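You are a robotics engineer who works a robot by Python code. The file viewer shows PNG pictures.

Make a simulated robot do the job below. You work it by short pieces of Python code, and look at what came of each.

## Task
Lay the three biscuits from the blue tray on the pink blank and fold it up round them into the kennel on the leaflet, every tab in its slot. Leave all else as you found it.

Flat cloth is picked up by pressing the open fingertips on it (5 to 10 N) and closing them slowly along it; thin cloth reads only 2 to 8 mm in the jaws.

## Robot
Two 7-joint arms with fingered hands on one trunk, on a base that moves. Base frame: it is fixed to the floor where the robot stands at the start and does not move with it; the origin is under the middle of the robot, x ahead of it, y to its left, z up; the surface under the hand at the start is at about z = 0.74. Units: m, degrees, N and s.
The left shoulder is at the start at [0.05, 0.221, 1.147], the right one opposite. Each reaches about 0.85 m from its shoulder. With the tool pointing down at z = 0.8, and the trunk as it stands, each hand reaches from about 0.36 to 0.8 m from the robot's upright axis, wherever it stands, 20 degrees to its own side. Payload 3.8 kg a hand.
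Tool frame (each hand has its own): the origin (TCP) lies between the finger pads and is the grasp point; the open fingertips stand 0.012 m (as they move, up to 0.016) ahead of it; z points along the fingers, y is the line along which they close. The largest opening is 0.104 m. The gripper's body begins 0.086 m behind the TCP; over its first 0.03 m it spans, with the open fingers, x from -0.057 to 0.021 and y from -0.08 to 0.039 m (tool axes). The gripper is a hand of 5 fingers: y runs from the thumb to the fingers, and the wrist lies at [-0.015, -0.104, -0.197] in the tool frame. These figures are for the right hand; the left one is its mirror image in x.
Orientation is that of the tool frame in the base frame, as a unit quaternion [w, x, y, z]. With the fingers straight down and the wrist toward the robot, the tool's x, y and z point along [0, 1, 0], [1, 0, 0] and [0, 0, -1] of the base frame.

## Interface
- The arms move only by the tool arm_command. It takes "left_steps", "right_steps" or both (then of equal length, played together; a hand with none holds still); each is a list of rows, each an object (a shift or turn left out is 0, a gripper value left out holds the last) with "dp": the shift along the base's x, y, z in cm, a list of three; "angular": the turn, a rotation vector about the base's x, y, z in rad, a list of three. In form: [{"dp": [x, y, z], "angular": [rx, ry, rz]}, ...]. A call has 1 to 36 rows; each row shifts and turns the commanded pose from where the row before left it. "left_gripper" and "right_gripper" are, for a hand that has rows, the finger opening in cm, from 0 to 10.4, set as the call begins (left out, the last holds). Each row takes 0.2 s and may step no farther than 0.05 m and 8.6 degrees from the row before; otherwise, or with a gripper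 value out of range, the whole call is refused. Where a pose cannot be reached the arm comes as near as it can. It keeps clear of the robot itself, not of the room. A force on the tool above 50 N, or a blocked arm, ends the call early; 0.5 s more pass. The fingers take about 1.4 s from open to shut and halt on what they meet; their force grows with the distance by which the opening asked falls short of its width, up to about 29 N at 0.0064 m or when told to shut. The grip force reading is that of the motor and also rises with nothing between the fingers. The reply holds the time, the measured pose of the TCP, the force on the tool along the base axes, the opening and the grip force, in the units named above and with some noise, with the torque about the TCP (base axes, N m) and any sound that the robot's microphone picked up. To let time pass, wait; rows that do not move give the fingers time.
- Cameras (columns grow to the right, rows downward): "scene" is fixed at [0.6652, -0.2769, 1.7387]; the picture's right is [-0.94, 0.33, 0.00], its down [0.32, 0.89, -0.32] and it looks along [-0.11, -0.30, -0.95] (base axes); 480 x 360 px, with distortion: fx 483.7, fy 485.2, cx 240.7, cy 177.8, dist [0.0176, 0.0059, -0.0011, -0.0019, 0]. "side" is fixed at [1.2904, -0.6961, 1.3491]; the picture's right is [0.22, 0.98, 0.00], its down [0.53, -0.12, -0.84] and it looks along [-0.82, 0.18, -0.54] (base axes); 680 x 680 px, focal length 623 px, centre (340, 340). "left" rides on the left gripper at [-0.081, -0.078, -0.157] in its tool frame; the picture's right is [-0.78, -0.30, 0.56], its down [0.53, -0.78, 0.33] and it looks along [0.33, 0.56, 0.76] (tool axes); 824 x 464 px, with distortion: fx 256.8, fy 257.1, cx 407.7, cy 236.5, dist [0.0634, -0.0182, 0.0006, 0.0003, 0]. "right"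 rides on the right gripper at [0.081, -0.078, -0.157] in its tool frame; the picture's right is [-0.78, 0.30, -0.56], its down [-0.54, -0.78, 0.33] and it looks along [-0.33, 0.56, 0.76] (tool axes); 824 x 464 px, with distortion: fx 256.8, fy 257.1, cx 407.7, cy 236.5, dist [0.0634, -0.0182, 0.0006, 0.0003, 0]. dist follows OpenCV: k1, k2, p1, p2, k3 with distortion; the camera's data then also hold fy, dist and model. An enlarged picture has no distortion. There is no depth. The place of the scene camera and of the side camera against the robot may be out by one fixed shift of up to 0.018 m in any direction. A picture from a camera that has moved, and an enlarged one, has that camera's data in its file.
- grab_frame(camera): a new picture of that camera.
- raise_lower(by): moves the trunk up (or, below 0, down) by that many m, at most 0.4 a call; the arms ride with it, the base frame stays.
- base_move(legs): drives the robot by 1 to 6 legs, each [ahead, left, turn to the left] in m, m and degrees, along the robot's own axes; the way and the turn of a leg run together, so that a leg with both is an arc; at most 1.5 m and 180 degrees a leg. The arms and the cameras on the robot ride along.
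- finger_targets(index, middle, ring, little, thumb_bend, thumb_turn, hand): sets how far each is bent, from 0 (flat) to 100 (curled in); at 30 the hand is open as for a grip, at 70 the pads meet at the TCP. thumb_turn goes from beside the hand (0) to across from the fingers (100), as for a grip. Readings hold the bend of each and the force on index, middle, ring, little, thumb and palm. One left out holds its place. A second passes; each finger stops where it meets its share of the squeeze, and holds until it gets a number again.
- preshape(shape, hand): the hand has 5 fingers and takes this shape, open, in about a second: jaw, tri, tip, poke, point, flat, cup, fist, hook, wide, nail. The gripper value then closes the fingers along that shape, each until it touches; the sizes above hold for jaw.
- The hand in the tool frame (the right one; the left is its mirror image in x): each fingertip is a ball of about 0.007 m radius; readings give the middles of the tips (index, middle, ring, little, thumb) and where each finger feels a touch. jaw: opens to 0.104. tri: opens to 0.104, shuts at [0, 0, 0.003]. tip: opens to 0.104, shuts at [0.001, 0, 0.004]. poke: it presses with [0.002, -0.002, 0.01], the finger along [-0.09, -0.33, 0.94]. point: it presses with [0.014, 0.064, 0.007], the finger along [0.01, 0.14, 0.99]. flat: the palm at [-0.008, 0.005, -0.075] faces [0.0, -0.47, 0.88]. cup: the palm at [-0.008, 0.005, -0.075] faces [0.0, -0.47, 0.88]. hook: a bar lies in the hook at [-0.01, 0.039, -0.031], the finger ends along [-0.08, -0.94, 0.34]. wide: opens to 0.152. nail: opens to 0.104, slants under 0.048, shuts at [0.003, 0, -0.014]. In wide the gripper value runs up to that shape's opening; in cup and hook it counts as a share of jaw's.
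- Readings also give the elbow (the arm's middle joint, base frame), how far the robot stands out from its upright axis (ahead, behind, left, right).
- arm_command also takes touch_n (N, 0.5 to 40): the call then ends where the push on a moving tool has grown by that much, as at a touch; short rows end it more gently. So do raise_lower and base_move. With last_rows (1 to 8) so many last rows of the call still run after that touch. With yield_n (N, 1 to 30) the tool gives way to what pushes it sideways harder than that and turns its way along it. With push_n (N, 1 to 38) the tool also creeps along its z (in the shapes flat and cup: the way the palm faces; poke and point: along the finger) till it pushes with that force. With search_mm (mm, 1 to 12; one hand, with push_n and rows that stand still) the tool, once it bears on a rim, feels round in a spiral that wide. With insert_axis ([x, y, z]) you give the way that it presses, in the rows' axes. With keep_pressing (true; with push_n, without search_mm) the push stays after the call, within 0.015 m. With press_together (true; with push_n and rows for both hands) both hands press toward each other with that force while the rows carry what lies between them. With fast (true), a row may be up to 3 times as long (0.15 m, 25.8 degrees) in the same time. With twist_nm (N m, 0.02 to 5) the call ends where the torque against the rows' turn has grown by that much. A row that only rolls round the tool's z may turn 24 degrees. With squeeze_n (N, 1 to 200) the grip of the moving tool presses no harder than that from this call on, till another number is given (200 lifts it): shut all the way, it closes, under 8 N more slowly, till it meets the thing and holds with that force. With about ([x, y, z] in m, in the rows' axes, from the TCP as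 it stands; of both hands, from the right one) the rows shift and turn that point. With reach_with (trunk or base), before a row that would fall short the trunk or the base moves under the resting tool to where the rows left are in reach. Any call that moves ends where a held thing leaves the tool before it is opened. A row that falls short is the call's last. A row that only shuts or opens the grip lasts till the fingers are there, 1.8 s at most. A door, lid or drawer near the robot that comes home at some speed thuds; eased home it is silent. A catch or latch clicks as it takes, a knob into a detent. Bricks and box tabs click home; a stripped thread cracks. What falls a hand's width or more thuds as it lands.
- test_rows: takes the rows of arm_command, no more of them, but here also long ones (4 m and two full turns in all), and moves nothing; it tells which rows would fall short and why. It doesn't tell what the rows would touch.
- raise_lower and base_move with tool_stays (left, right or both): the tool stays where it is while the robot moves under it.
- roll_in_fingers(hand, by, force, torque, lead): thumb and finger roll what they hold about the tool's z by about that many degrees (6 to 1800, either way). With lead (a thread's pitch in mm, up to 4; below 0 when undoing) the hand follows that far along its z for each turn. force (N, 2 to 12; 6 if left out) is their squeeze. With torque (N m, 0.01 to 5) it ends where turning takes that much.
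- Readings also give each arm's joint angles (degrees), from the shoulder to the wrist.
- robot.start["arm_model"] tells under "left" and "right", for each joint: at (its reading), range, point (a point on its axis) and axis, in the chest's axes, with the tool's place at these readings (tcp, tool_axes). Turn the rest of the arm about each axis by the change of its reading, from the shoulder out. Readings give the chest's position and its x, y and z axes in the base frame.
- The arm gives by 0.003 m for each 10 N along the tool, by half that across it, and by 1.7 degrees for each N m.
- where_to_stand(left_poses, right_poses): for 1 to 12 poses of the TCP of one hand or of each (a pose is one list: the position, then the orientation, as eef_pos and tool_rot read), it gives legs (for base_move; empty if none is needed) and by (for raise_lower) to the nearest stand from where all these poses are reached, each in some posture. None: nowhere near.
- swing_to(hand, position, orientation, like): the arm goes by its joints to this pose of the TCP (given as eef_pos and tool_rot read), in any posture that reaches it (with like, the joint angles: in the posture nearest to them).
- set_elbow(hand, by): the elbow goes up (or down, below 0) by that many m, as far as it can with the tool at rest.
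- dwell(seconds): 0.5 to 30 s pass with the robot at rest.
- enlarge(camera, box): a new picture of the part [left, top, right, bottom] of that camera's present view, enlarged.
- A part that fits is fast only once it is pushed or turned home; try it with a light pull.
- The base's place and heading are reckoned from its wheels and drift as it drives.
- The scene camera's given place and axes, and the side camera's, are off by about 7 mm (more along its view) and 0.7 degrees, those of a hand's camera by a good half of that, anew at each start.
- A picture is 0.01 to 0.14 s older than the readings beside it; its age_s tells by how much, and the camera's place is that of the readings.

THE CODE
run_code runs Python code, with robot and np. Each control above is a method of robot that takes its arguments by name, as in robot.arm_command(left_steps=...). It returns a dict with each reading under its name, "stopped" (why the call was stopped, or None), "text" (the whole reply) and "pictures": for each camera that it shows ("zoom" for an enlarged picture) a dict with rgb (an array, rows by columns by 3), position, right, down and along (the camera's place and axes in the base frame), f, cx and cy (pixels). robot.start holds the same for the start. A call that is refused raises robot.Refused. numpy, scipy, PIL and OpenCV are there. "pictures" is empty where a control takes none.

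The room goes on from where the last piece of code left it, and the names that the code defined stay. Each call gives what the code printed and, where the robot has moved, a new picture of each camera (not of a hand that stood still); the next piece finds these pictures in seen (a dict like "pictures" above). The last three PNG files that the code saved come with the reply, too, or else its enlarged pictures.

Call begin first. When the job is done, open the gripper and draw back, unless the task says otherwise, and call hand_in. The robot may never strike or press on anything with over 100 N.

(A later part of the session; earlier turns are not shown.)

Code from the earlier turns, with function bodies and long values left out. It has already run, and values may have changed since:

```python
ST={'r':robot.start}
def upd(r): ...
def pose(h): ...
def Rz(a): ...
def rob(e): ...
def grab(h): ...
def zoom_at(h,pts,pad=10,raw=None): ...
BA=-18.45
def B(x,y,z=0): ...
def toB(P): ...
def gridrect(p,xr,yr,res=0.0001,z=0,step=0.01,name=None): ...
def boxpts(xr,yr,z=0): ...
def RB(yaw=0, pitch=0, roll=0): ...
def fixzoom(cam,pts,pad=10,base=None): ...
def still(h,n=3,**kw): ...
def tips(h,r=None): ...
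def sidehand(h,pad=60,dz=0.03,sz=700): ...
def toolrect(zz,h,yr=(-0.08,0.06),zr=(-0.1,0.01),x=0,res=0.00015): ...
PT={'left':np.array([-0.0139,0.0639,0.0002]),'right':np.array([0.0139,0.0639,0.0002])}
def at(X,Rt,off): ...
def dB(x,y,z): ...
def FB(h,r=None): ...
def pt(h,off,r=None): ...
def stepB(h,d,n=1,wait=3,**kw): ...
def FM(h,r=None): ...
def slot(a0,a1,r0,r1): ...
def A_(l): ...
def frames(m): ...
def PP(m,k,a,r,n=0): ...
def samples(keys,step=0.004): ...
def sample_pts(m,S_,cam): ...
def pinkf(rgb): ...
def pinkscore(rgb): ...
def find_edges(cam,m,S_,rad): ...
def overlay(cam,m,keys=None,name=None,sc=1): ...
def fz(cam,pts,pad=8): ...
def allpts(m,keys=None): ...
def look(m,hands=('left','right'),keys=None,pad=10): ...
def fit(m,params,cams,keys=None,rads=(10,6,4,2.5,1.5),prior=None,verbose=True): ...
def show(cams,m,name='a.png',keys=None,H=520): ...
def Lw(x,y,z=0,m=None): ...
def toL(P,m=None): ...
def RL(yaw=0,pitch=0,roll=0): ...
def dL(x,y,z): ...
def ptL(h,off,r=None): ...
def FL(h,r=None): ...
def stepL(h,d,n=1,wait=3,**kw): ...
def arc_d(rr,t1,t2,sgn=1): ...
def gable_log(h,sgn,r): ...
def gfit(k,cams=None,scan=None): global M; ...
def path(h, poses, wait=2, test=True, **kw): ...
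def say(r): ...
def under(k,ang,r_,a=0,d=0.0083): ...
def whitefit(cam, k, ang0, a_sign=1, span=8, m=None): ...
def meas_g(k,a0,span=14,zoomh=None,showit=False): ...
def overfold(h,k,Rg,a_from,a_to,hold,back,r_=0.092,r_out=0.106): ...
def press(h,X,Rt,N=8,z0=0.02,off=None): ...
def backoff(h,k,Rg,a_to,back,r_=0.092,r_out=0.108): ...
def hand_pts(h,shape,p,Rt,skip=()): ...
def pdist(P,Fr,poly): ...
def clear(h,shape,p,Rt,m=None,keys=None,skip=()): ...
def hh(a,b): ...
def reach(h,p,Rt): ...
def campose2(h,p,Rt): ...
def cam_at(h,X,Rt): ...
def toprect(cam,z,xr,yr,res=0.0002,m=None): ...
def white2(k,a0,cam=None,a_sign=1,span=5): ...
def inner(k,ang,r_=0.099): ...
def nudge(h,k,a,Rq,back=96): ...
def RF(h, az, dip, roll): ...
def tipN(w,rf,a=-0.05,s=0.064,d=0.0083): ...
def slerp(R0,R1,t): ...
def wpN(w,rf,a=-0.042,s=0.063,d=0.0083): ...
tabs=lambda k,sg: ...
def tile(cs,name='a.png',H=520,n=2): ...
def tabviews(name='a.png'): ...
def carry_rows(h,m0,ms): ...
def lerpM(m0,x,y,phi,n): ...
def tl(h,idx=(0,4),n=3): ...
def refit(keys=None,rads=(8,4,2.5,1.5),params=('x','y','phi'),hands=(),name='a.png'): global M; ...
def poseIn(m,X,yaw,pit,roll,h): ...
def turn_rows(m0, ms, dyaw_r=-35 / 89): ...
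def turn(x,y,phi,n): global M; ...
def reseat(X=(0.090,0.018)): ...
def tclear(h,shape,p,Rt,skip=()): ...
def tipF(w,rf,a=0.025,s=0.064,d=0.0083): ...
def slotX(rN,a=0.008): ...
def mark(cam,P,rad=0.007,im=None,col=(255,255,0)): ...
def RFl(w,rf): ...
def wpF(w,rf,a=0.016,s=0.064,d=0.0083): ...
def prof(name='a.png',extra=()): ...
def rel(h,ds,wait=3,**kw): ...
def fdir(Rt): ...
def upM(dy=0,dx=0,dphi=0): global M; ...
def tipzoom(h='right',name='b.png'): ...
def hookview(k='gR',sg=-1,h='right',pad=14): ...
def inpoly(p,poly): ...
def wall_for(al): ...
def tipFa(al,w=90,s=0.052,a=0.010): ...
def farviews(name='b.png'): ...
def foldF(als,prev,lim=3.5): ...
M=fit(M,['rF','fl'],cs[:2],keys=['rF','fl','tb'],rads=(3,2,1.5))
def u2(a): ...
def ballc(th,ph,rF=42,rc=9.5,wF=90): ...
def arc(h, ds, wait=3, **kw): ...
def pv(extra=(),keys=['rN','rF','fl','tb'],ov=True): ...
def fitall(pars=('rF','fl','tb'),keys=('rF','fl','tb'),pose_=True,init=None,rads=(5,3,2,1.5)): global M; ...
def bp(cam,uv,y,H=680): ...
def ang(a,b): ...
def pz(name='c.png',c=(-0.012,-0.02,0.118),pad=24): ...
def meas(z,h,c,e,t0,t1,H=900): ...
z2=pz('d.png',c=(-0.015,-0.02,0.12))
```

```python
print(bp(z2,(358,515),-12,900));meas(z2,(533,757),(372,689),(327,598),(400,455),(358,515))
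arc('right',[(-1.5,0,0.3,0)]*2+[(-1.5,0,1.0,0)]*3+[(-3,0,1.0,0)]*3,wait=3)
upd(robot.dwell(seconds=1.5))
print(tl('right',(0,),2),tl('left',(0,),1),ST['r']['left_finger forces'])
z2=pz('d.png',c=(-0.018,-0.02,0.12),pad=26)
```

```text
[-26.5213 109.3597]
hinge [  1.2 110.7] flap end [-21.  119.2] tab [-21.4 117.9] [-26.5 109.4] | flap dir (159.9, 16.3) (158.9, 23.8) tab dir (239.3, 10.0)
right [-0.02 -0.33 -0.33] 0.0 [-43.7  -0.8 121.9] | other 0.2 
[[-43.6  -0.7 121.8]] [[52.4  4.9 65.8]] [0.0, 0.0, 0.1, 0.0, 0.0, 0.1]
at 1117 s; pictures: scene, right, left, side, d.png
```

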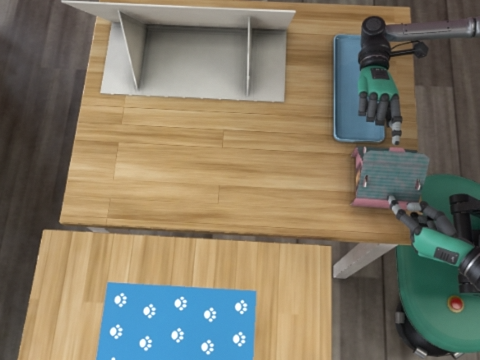

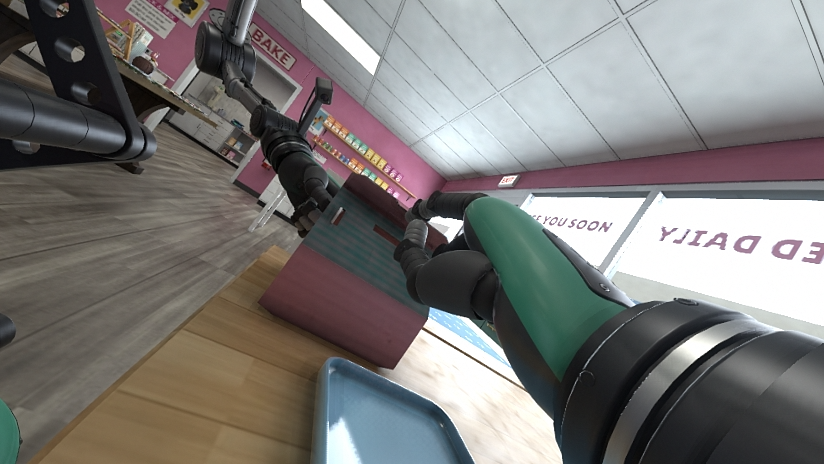

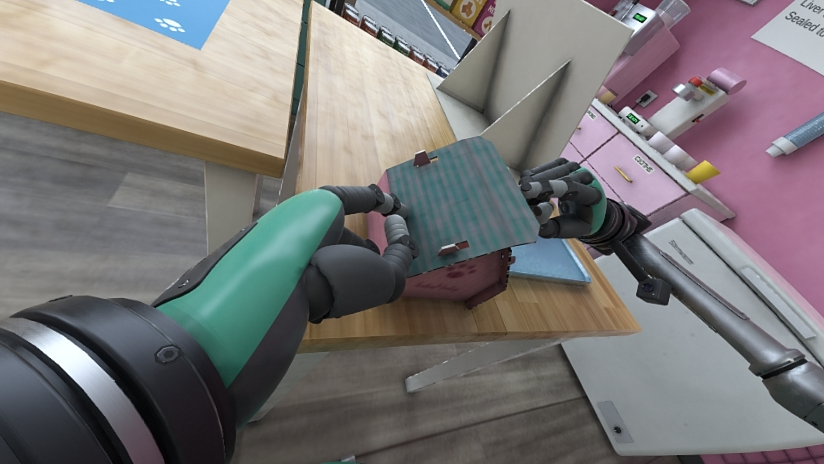

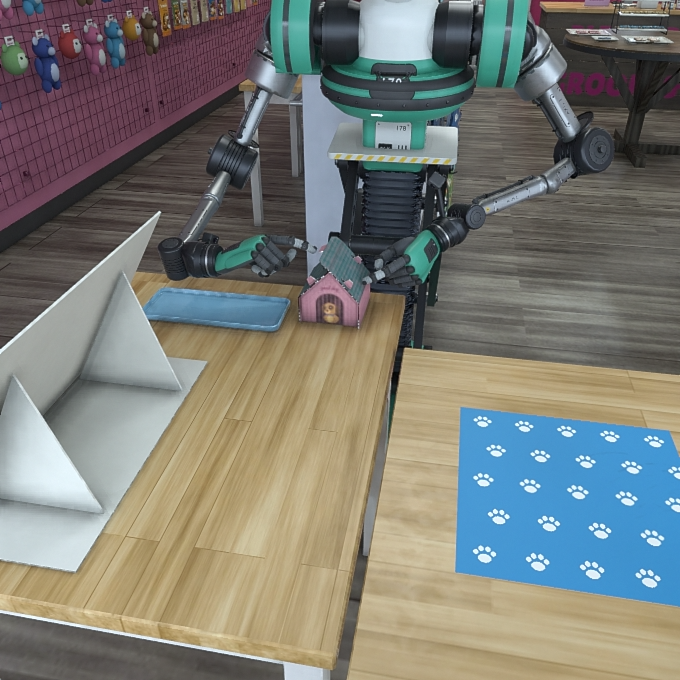

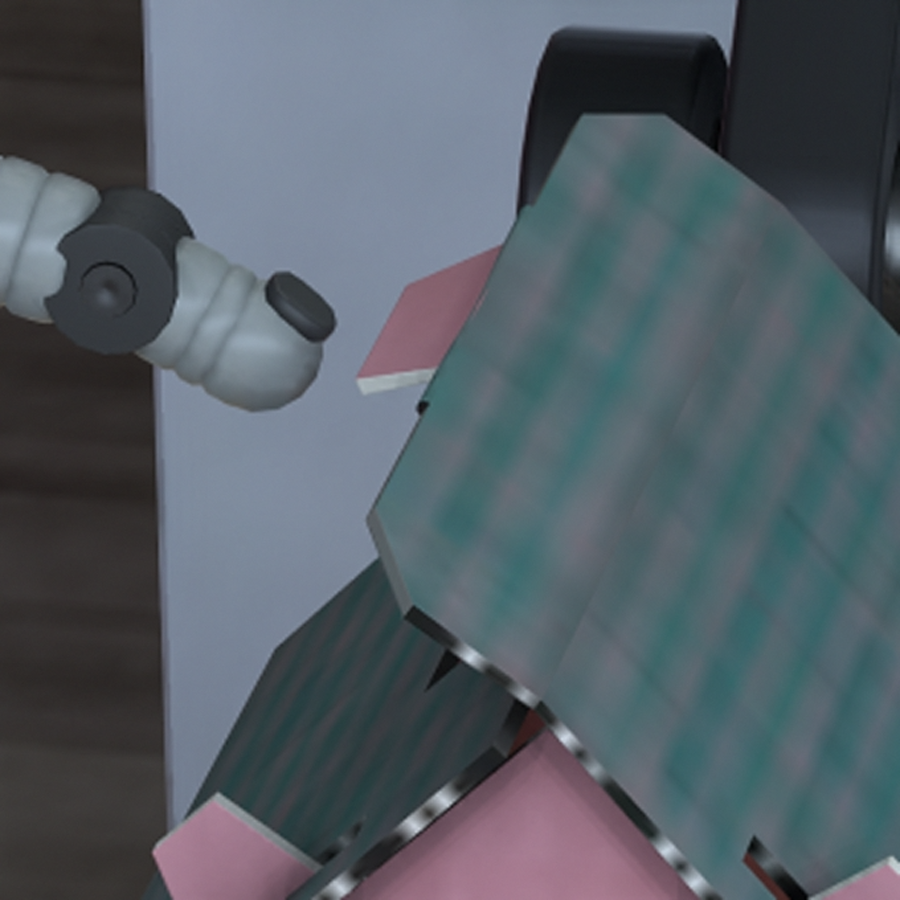

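```python
upM()
meas(z2,(541,701),(413,604),(376,510),(446,366),(357,378))
print('roof',ang(bp(z2,(722,897),-62,900),bp(z2,(541,701),-62,900)))
print('ball vis',bp(z2,(265,355),0,900),tl('right',(0,),1),tl('left',(0,),1))
m=dict(M,rF=42,fl=14,tb=56)
for az,dip,roll in[(0,0,0),(0,10,0),(0,20,0),(10,10,0),(10,10,20),(10,10,-20),(10,20,-30),(10,15,-45),(20,10,-45)]:
    Rt=RF('right',az,dip,roll);p,_=at(Lw(-0.028,0,0.115),Rt,PT['right'])
    fd=(Rz(-BA-M['phi'])*Rt).apply([0.01,0.14,0.99]);ny=(Rz(-BA-M['phi'])*Rt).apply([0,1,0])
    w=toL(p+Rt.apply([-0.015,-0.104,-0.197]))
    print(az,dip,roll,'finger',fd.round(2),'nail',ny.round(2),'wrist',(w*1000).round(),min(clear('right','point',p,Rt,m,['fl','rN','rF','gL','gR','wN'],skip=(19,)).items(),key=lambda k:k[1]),tclear('right','point',p,Rt),reach('right',p,Rt))
```

```text
fit {'x': np.float64(-182.93), 'y': np.float64(-28.84), 'phi': np.float64(84.84)} [50, 22]
hinge [  2.  113.7] flap end [-17.7 127.4] tab [-18.1 127.7] [-28.5 123.7] | flap dir (143.9, 16.2) (145.1, 23.9) tab dir (201.1, 11.2)
roof (132.6, 27.6)
ball vis [-41.3442 119.6902] [[-41.   -1.9 121.8]] [[54.9  4.6 65.8]]
0 0 0 finger [ 0.99 -0.14  0.01] nail [-0. -1.  0.] wrist [-225.  168.   86.] ('rN', (8.3, 6)) {'table': 42.1, 't2': 219.0, 'tray': 35.7, 'leaf': 237.9} 0.406
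0 10 0 finger [ 0.98 -0.14 -0.16] nail [ 0. -1.  0.] wrist [-227.  168.  121.] ('gL', (14.5, 0)) {'table': 54.5, 't2': 219.0, 'tray': 50.6, 'leaf': 238.1} 0.376
0 20 0 finger [ 0.93 -0.14 -0.33] nail [ 0. -1.  0.] wrist [-223.  168.  155.] ('fl', (16.3, 18)) {'table': 65.0, 't2': 219.0, 'tray': 60.4, 'leaf': 238.8} 0.347
10 10 0 finger [ 0.99  0.03 -0.16] nail [ 0.17 -0.98  0.  ] wrist [-253.  131.  121.] ('fl', (18.1, 18)) {'table': 54.5, 't2': 219.0, 'tray': 46.0, 'leaf': 227.4} 0.401
10 10 20 finger [ 0.98  0.04 -0.21] nail [ 0.1  -0.94 -0.34] wrist [-243.  132.  179.] ('fl', (17.6, 18)) {'table': 75.6, 't2': 219.0, 'tray': 67.2, 'leaf': 230.4} 0.354
10 10 -20 finger [ 0.99  0.04 -0.12] nail [ 0.22 -0.92  0.34] wrist [-259.  109.   66.] ('rN', (15.3, 3)) {'table': 30.3, 't2': 219.0, 'tray': 27.7, 'leaf': 205.8} 0.459
10 20 -30 finger [ 0.96  0.05 -0.26] nail [ 0.32 -0.82  0.47] wrist [-270.   90.   80.] ('fl', (17.3, 18)) {'table': 38.8, 't2': 218.9, 'tray': 32.9, 'leaf': 191.4} 0.461
10 15 -45 finger [ 0.98  0.08 -0.15] nail [ 0.3  -0.66  0.68] wrist [-268.   57.   32.] ('table', (-7.9, 14)) {'table': -10.4, 't2': 218.9, 'tray': 6.0, 'leaf': 175.5} 0.517
20 10 -45 finger [ 0.96  0.25 -0.07] nail [ 0.36 -0.62  0.7 ] wrist [-267.   18.   12.] ('table', (-27.3, 14)) {'table': -29.8, 't2': 218.9, 'tray': -30.5, 'leaf': 163.6} 0.556
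at 1118 s; pictures: scene, side, 1439_zoom.png, 1440_zoom.png
```

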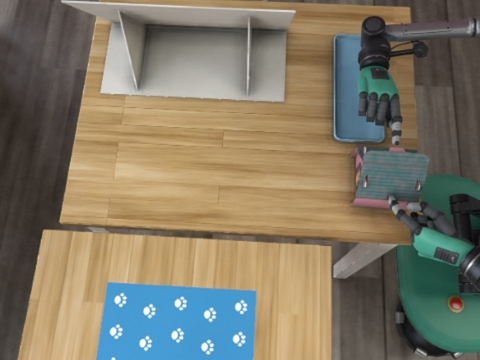

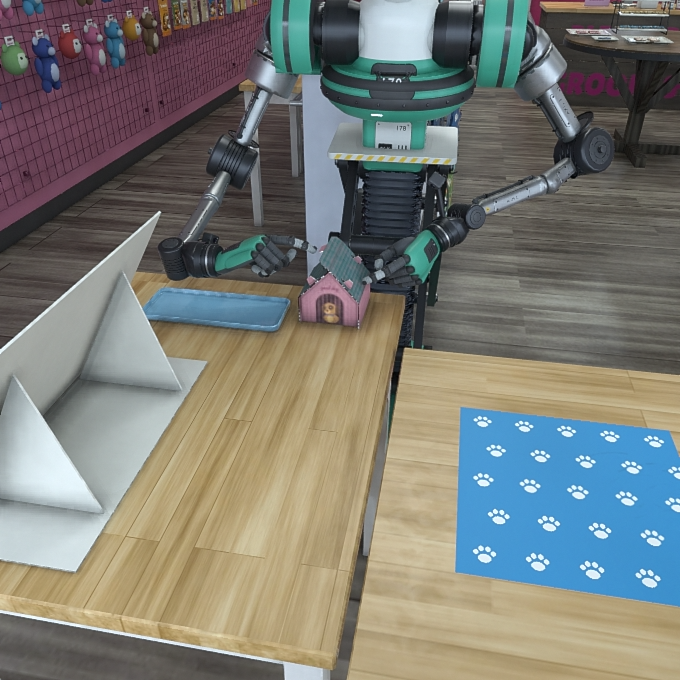

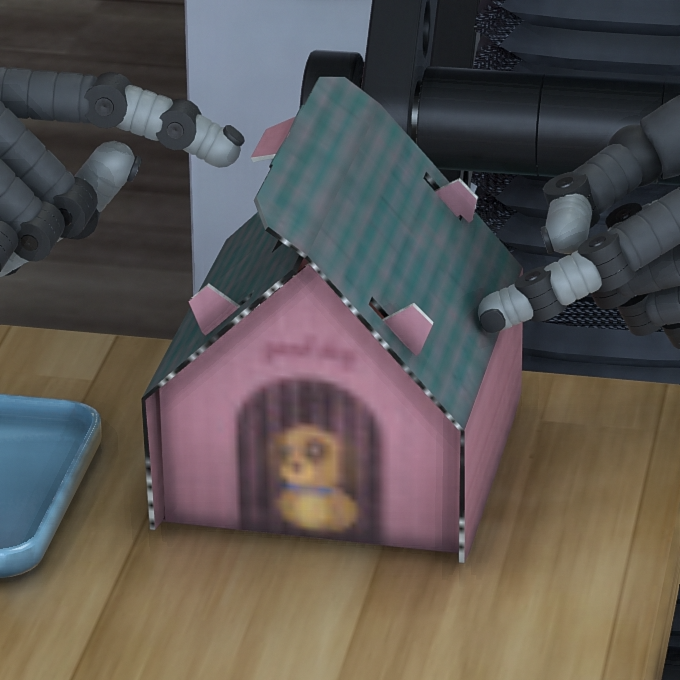

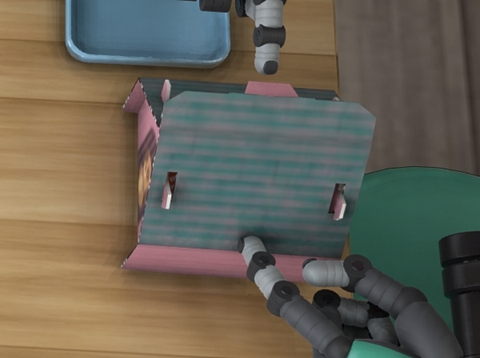

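```python
M.update(rF=42.5,fl=12,tb=57)
rel('left',[(-0.5,-1,-0.5)],wait=1)
arc('right',[(1.5,0.5,2.2,0)]*2+[(1.2,0,0,0)]*2,wait=3)
F0=FL('right');print(tl('right',(0,),2))
z2=pz('d.png',c=(-0.018,-0.02,0.12),pad=26)
```

```text
left [ 0.52 -0.43  0.2 ] 0.3 [55.7  1.6 65.5] | other 0.1 
right [ 0.37 -0.35 -0.36] 0.1 [-35.8  -0.4 126.1] | other 0.3 
[[-35.8  -0.3 126. ]]
at 1121 s; pictures: scene, right, side, d.png
```

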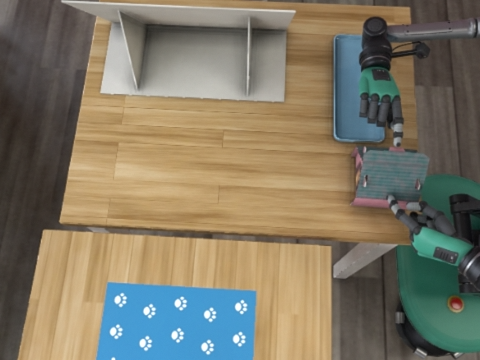

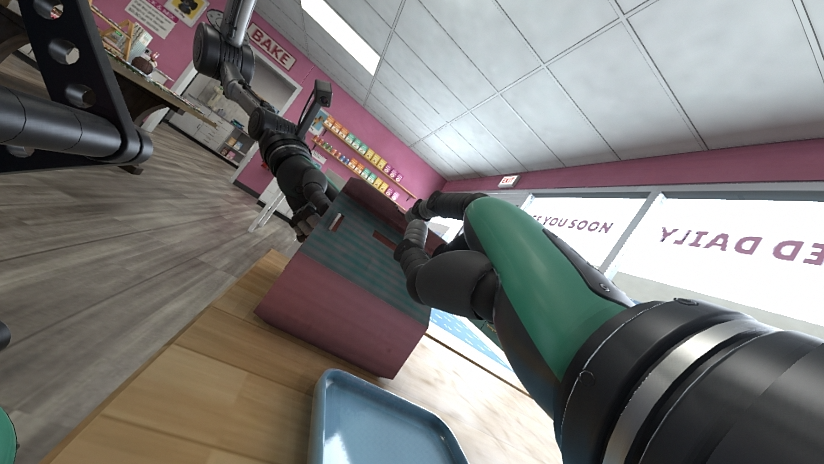

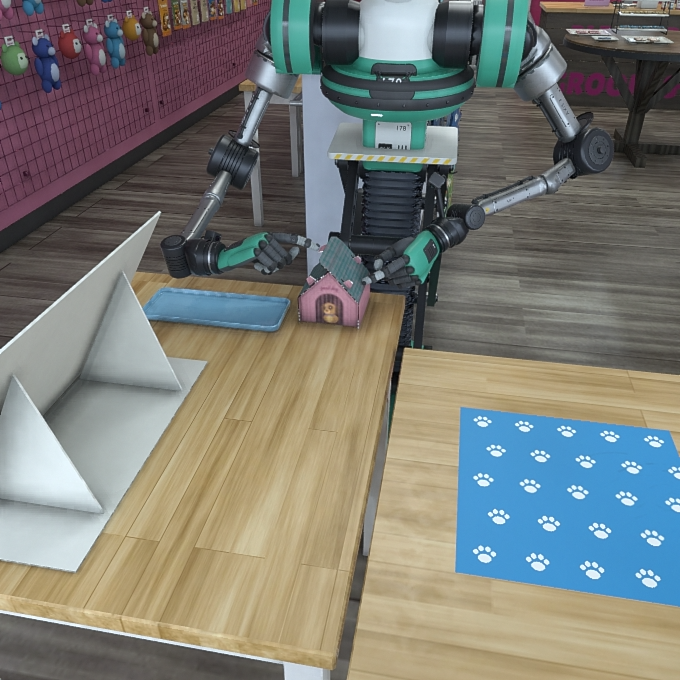

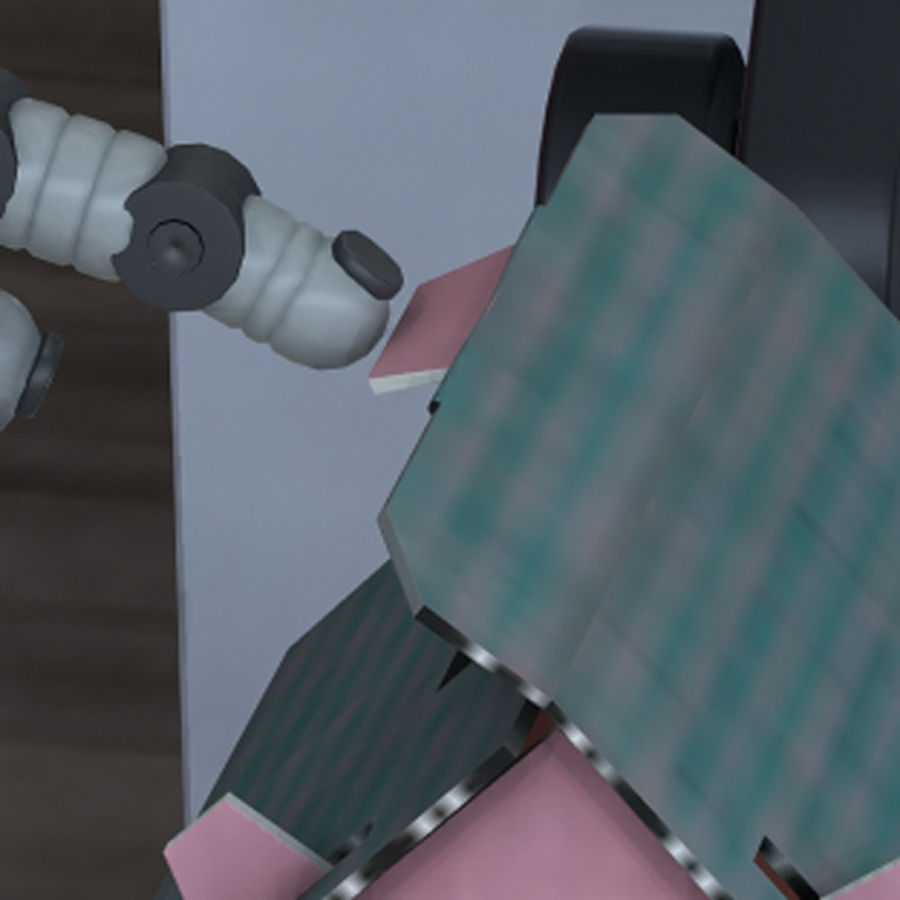

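```python
arc('right',[(0,0,-1.0,0),(1.5,0,-0.3,0),(1.0,0,-0.7,0)],wait=2)
arc('right',[(0.8,0,-1.4,0)]*3,wait=2)
arc('right',[(0.8,0,-1.2,0)]*2,wait=3)
print(tl('right',(0,),2))
z2=pz('d.png',c=(-0.018,-0.02,0.12),pad=26)
```

```text
right [-0.5   0.21  0.38] 0.4 [-34.1  -1.1 123.1] | other 0.4 
right [-0.81 -0.08  0.28] 0.7 [-31.1  -0.6 119.1] | other 0.5 
right [-1.12 -0.12  0.44] 1.2 [-31.   -0.3 119.3] | other 0.8 
[[-31.3  -0.6 117.4]]
at 1126 s; pictures: scene, right, side, d.png
```

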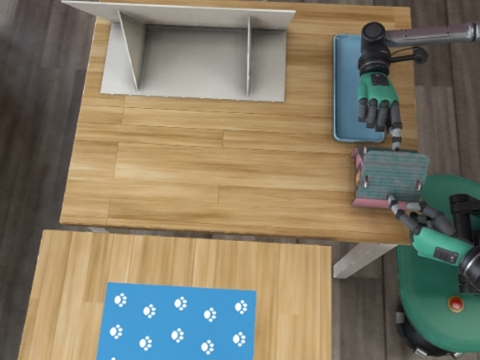

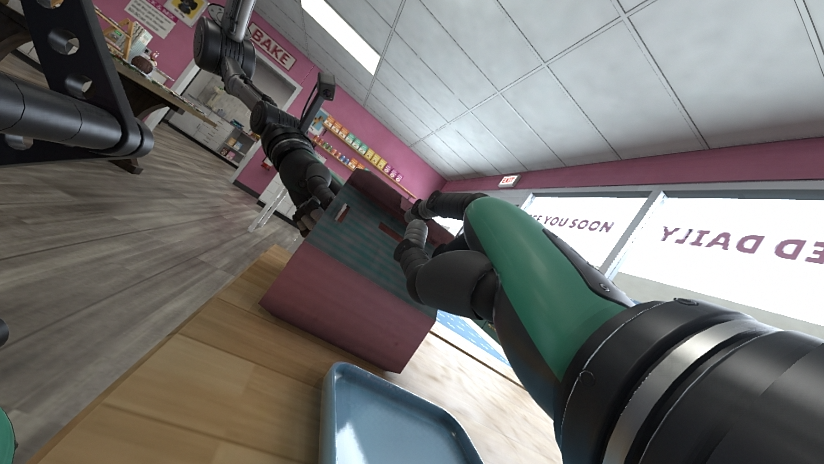

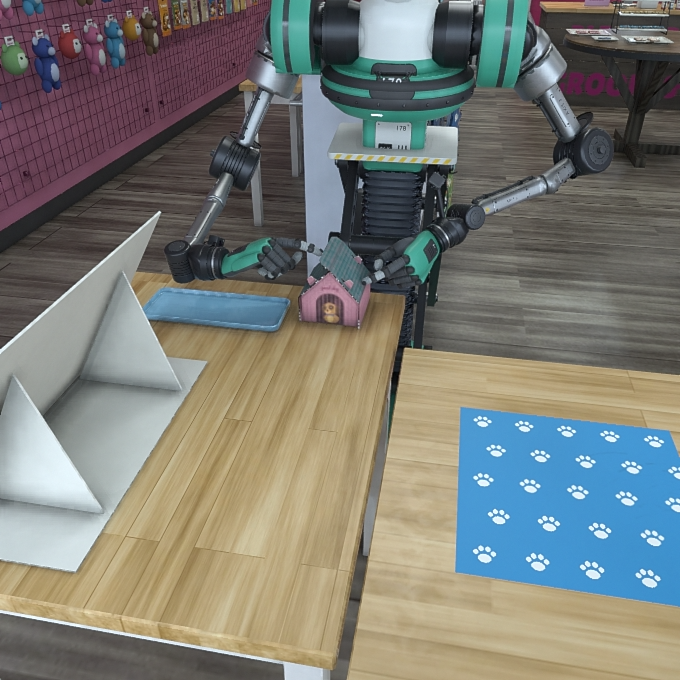

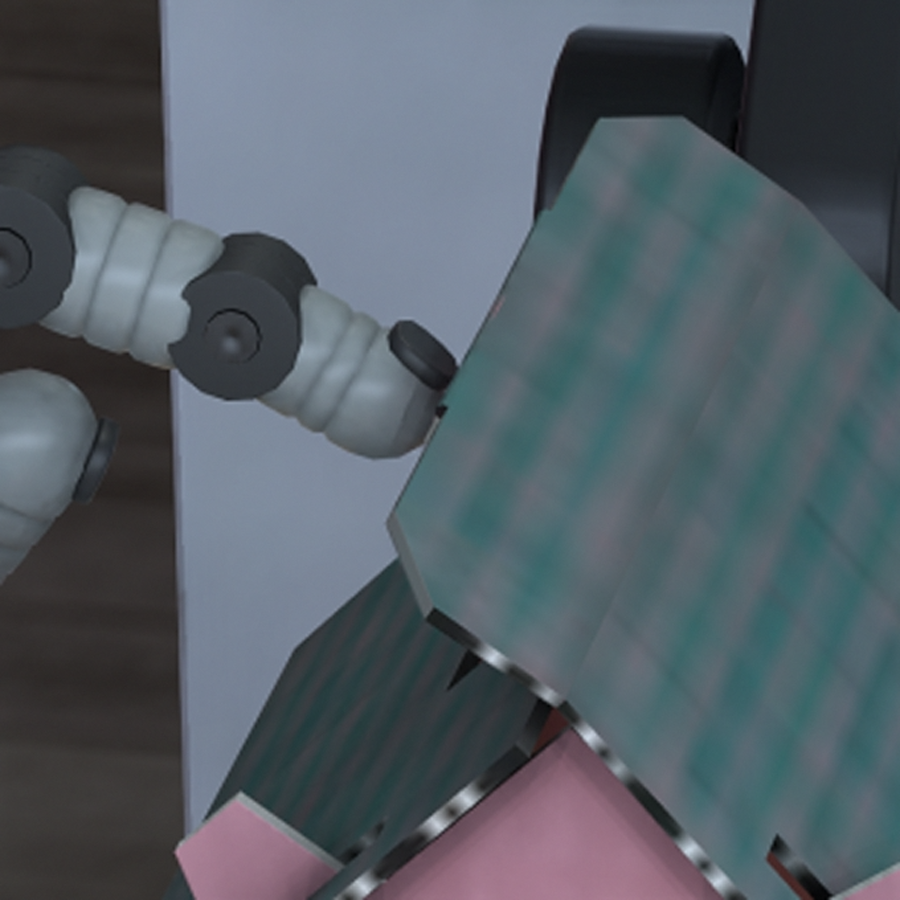

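```python
print('nail',bp(z2,(456,370),0,900),'ball',bp(z2,(378,402),0,900),'flap end',bp(z2,(397,512),-50,900),'hinge',bp(z2,(563,701),-62,900))
arc('right',[(1.0,0,-0.3,0)]*3,wait=3)
upd(robot.dwell(seconds=4));print(tl('right',(0,),2),FL('right')-F0)
za=fz('side',[Lw(-0.018,-0.02,0.12)],26)
arc('right',[(-1.5,0,0.4,0)]*2+[(-1.5,0,1.0,0)]*2+[(-3,0,1.0,0)]*3,wait=3)
upd(robot.dwell(seconds=2))
z2=pz('d.png',c=(-0.018,-0.02,0.12),pad=26);tile([za],H=900,name='e.png',n=1)
```

```text
nail [-22.47   119.7043] ball [-31.0144 115.2038] flap end [-17.281  127.2237] hinge [  2.435  113.7682]
right [-1.38  0.52  0.63] 1.2 [-26.9   0.5 116.9] | other 1.2 
[[-27.    1.1 115.5]] [-0.3469  0.2194 -0.66  ]
right [ 0.19  0.11 -0.12] 0.1 [-39.8  -0.1 120.6] | other 0.0
at 1137 s; pictures: scene, right, side, d.png, e.png
```

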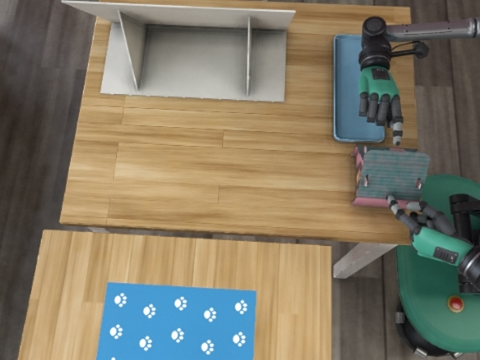

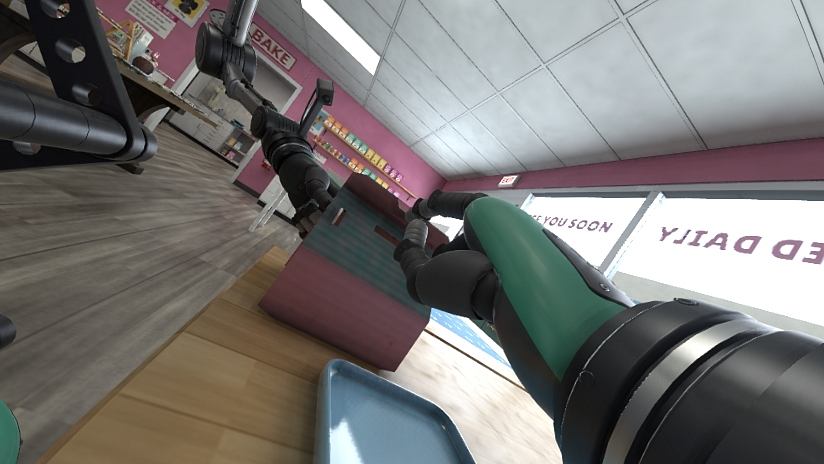

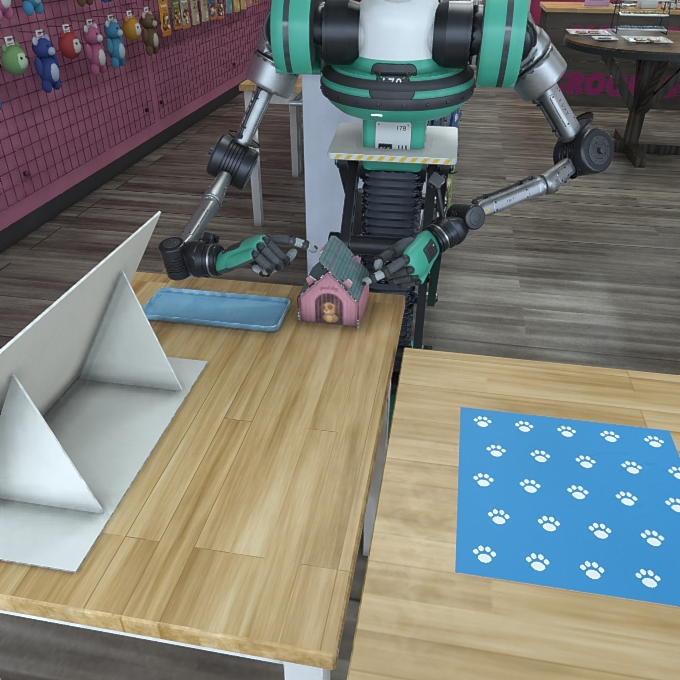

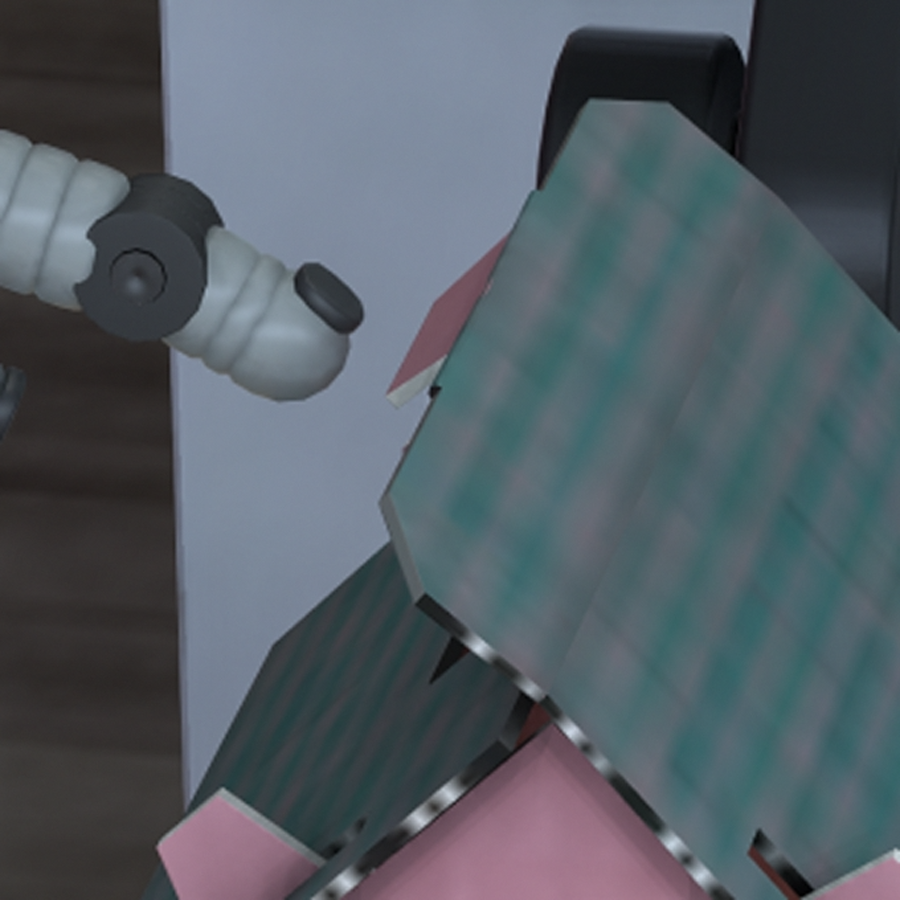

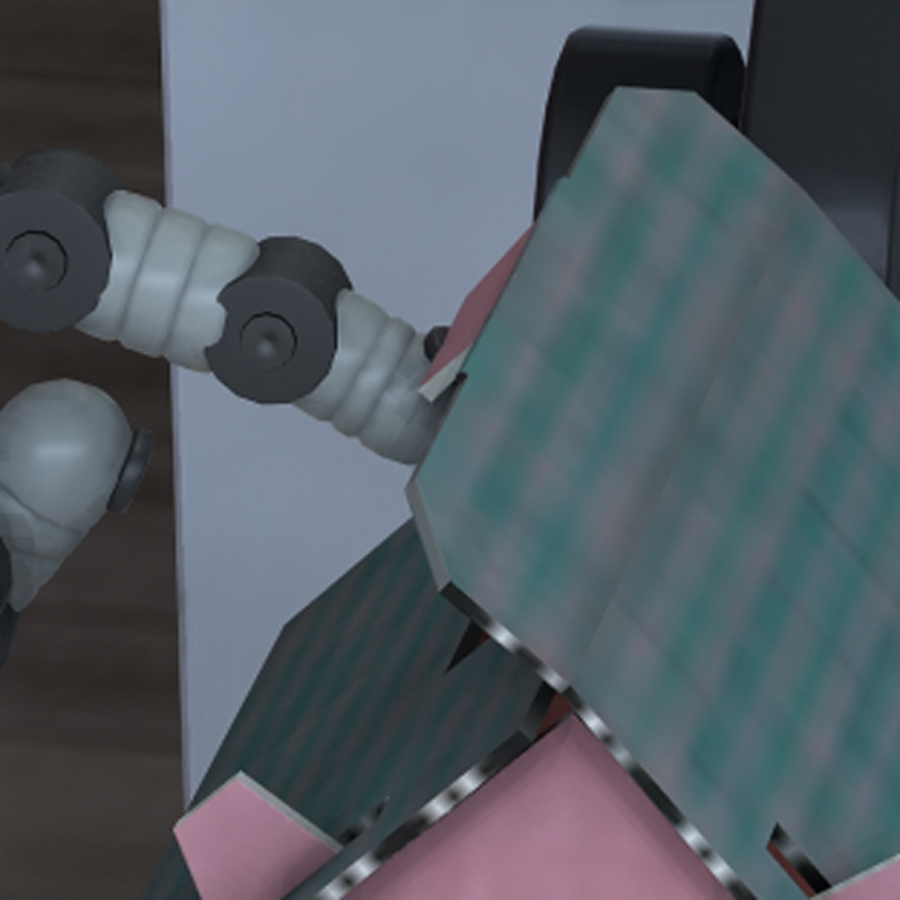

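```python
cs=upM()
meas(z2,(546,694),(424,593),(388,493),(456,349),(388,395))
print('far tab edge',bp(z2,(506,237),15.7,900),bp(z2,(435,302),12,900),ang(bp(z2,(506,237),15.7,900),bp(z2,(435,302),12,900)))
print('roof',ang(bp(z2,(733,897),-62,900),bp(z2,(546,694),-62,900)))
print(tl('right',(0,),1),tl('left',(0,),1))
M.update(rF=42.5,fl=9,tb=80)
zr=zoom_at('right',[Lw(-0.055,-0.06,0.05),Lw(-0.055,0.065,0.05),Lw(-0.01,0.065,0.135),Lw(-0.01,-0.06,0.135)],pad=10)
tile([cs[0],zr],H=640,name='d.png')
```

```text
fit {'x': np.float64(-184.27), 'y': np.float64(-30.57), 'phi': np.float64(85.21)} [51, 21]
hinge [  1.9 113.8] flap end [-16.9 128.7] tab [-17.3 129.1] [-25.5 121.4] | flap dir (141.0, 16.1) (141.5, 24.0) tab dir (223.1, 11.2)
far tab edge [-18.7128 127.7212] [-25.7455 121.2221] (222.7, 9.6)
roof (132.4, 28.6)
[[-37.9  -1.  120.6]] [[57.8  0.4 64.8]]
at 1138 s; pictures: scene, side, d.png
```

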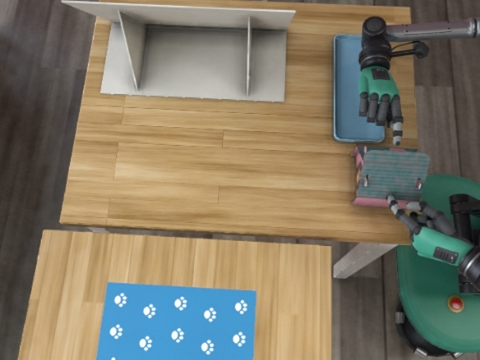

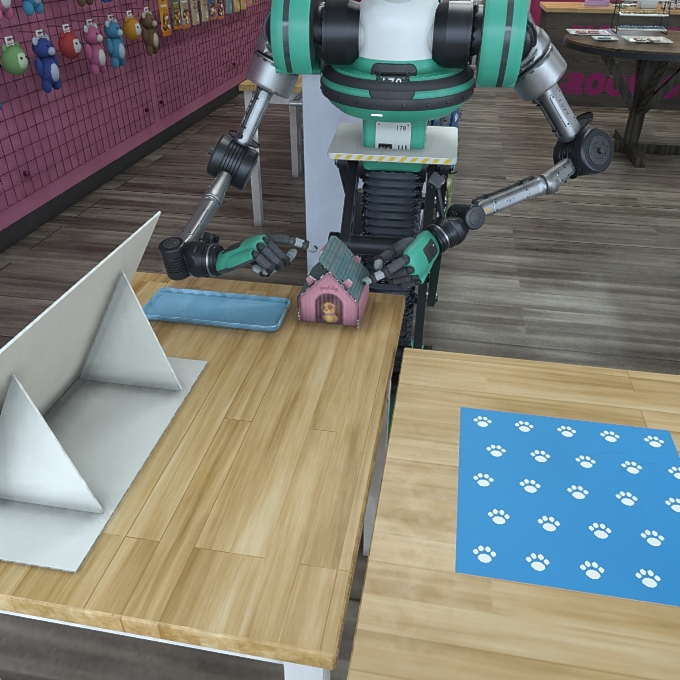

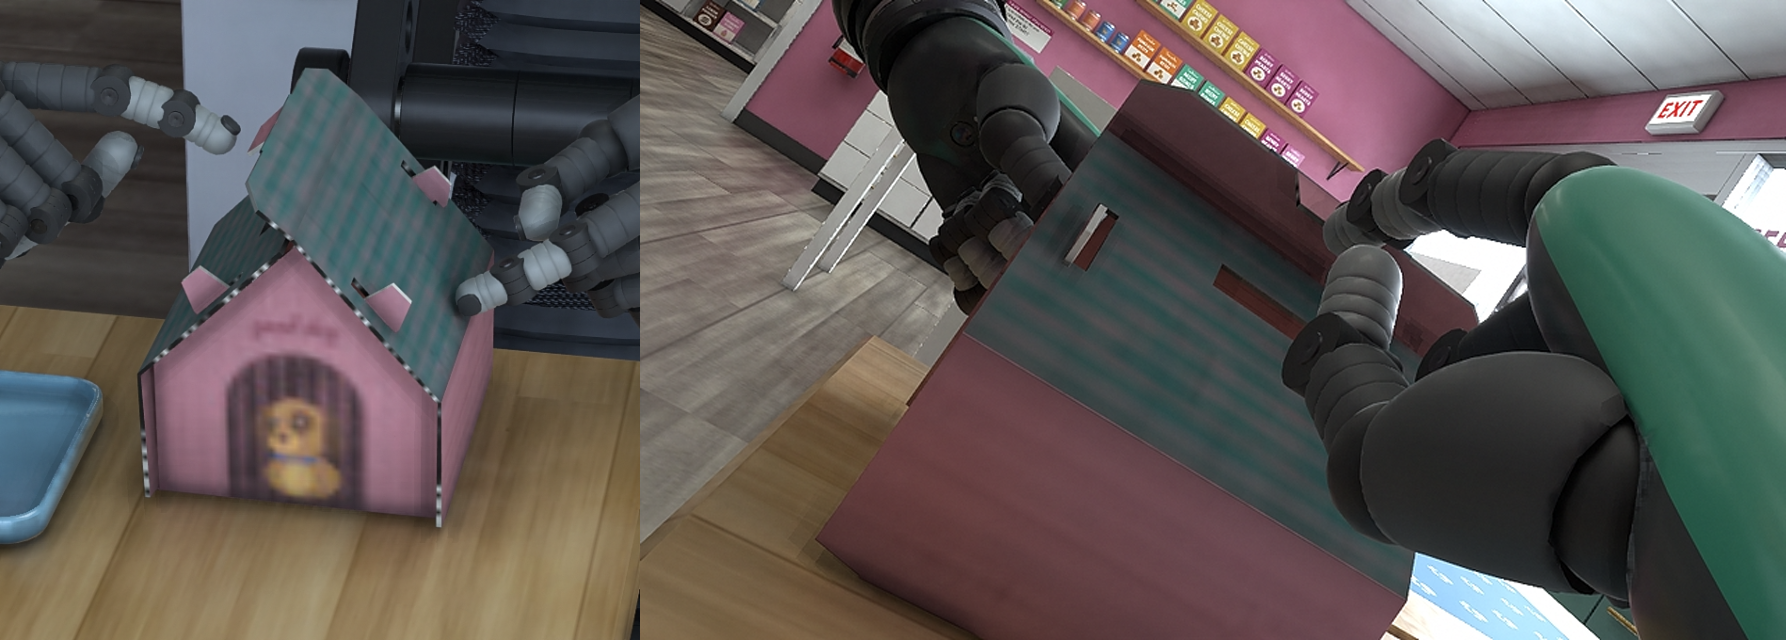

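```python
M.update(rF=42.4,fl=9,tb=81.5)
for az,dip,roll in[(183,25,5),(183,30,5),(183,30,15),(183,35,10)]:
    Rt=RF('left',az,dip,roll);p,_=at(Lw(0.0625,0,0.051),Rt,PT['left'])
    print(az,dip,roll,sorted(clear('left','point',p,Rt,M,['fl','wF','rF','gL','gR'],skip=(19,)).items(),key=lambda k:k[1])[:3],tclear('left','point',p,Rt),reach('left',p,Rt))
print((Rz(-BA-M['phi'])*pose('left')[1]).as_matrix().round(2))
print([k for k in ST.keys()])
```

```text
183 25 5 [('table', (13.5, 6)), ('wF', (13.8, 18)), ('rF', (13.8, 18))] {'table': 11.0, 't2': 128.0, 'tray': 149.1, 'leaf': 310.7} 0.376
183 30 5 [('wF', (13.4, 18)), ('rF', (13.4, 18)), ('table', (19.3, 6))] {'table': 16.9, 't2': 128.9, 'tray': 149.1, 'leaf': 310.7} 0.364
183 30 15 [('wF', (13.3, 18)), ('rF', (13.3, 18)), ('gL', (26.8, 21))] {'table': 26.1, 't2': 129.1, 'tray': 149.0, 'leaf': 310.6} 0.346
183 35 10 [('wF', (12.9, 18)), ('rF', (12.9, 18)), ('gL', (26.7, 21))] {'table': 27.1, 't2': 129.9, 'tray': 149.0, 'leaf': 310.6} 0.345
[[ 0.41  0.12 -0.9 ]
 [ 0.12 -0.99 -0.07]
 [-0.9  -0.08 -0.42]]
['r']
at 1138 s; pictures: none, as the robot has not moved
```

```python
SND=[]
def upd(r):
    if 'right_eef_pos' in r: ST['r']=r
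    for l in r.get('text','').split('\n'):
        if any(k in l.lower() for k in('sound','click','thud','heard','microphone','crack')): SND.append(l);print('SOUND>',l)
    return r
Rc=RF('left',183,30,8)
path('left',[at(Lw(0.068,0,0.068),Rc,PT['left']),at(Lw(0.068,0,0.051),Rc,PT['left'])],wait=3,_step=0.005,touch_n=3)
t=tl('left',(0,),3)[0];print(t);F0L=FL('left')
rel('left',[((63.5-t[0])/3,-t[1]/3,(51-t[2])/3)]*3,wait=3)
Rk=RL(0,35)
path('right',[at(Lw(-0.042,0,0.138),RL(0,45),PT['right']),at(Lw(-0.026,0,0.143),Rk,PT['right'])],wait=3,_step=0.005,touch_n=3)
print(tl('right',(0,),3),tl('left',(0,),2));F0=FL('right')
z2=pz('d.png',c=(-0.018,-0.02,0.125),pad=26)
zl=fz('side',[Lw(0.06,-0.02,0.05)],30);tile([mark(zl,tips('left')[0],im=zl['rgb'])],H=600,name='e.png',n=1)
```

```text
[67.8 -0.1 51.2]
left [ 0.06 -0.05  0.26] 0.0 [64.4  0.7 50.2] | other 0.1 
[[-29.5   0.4 141.7]] [[64.5  0.8 50.2]]
at 1148 s; pictures: scene, right, left, side, d.png, e.png
```

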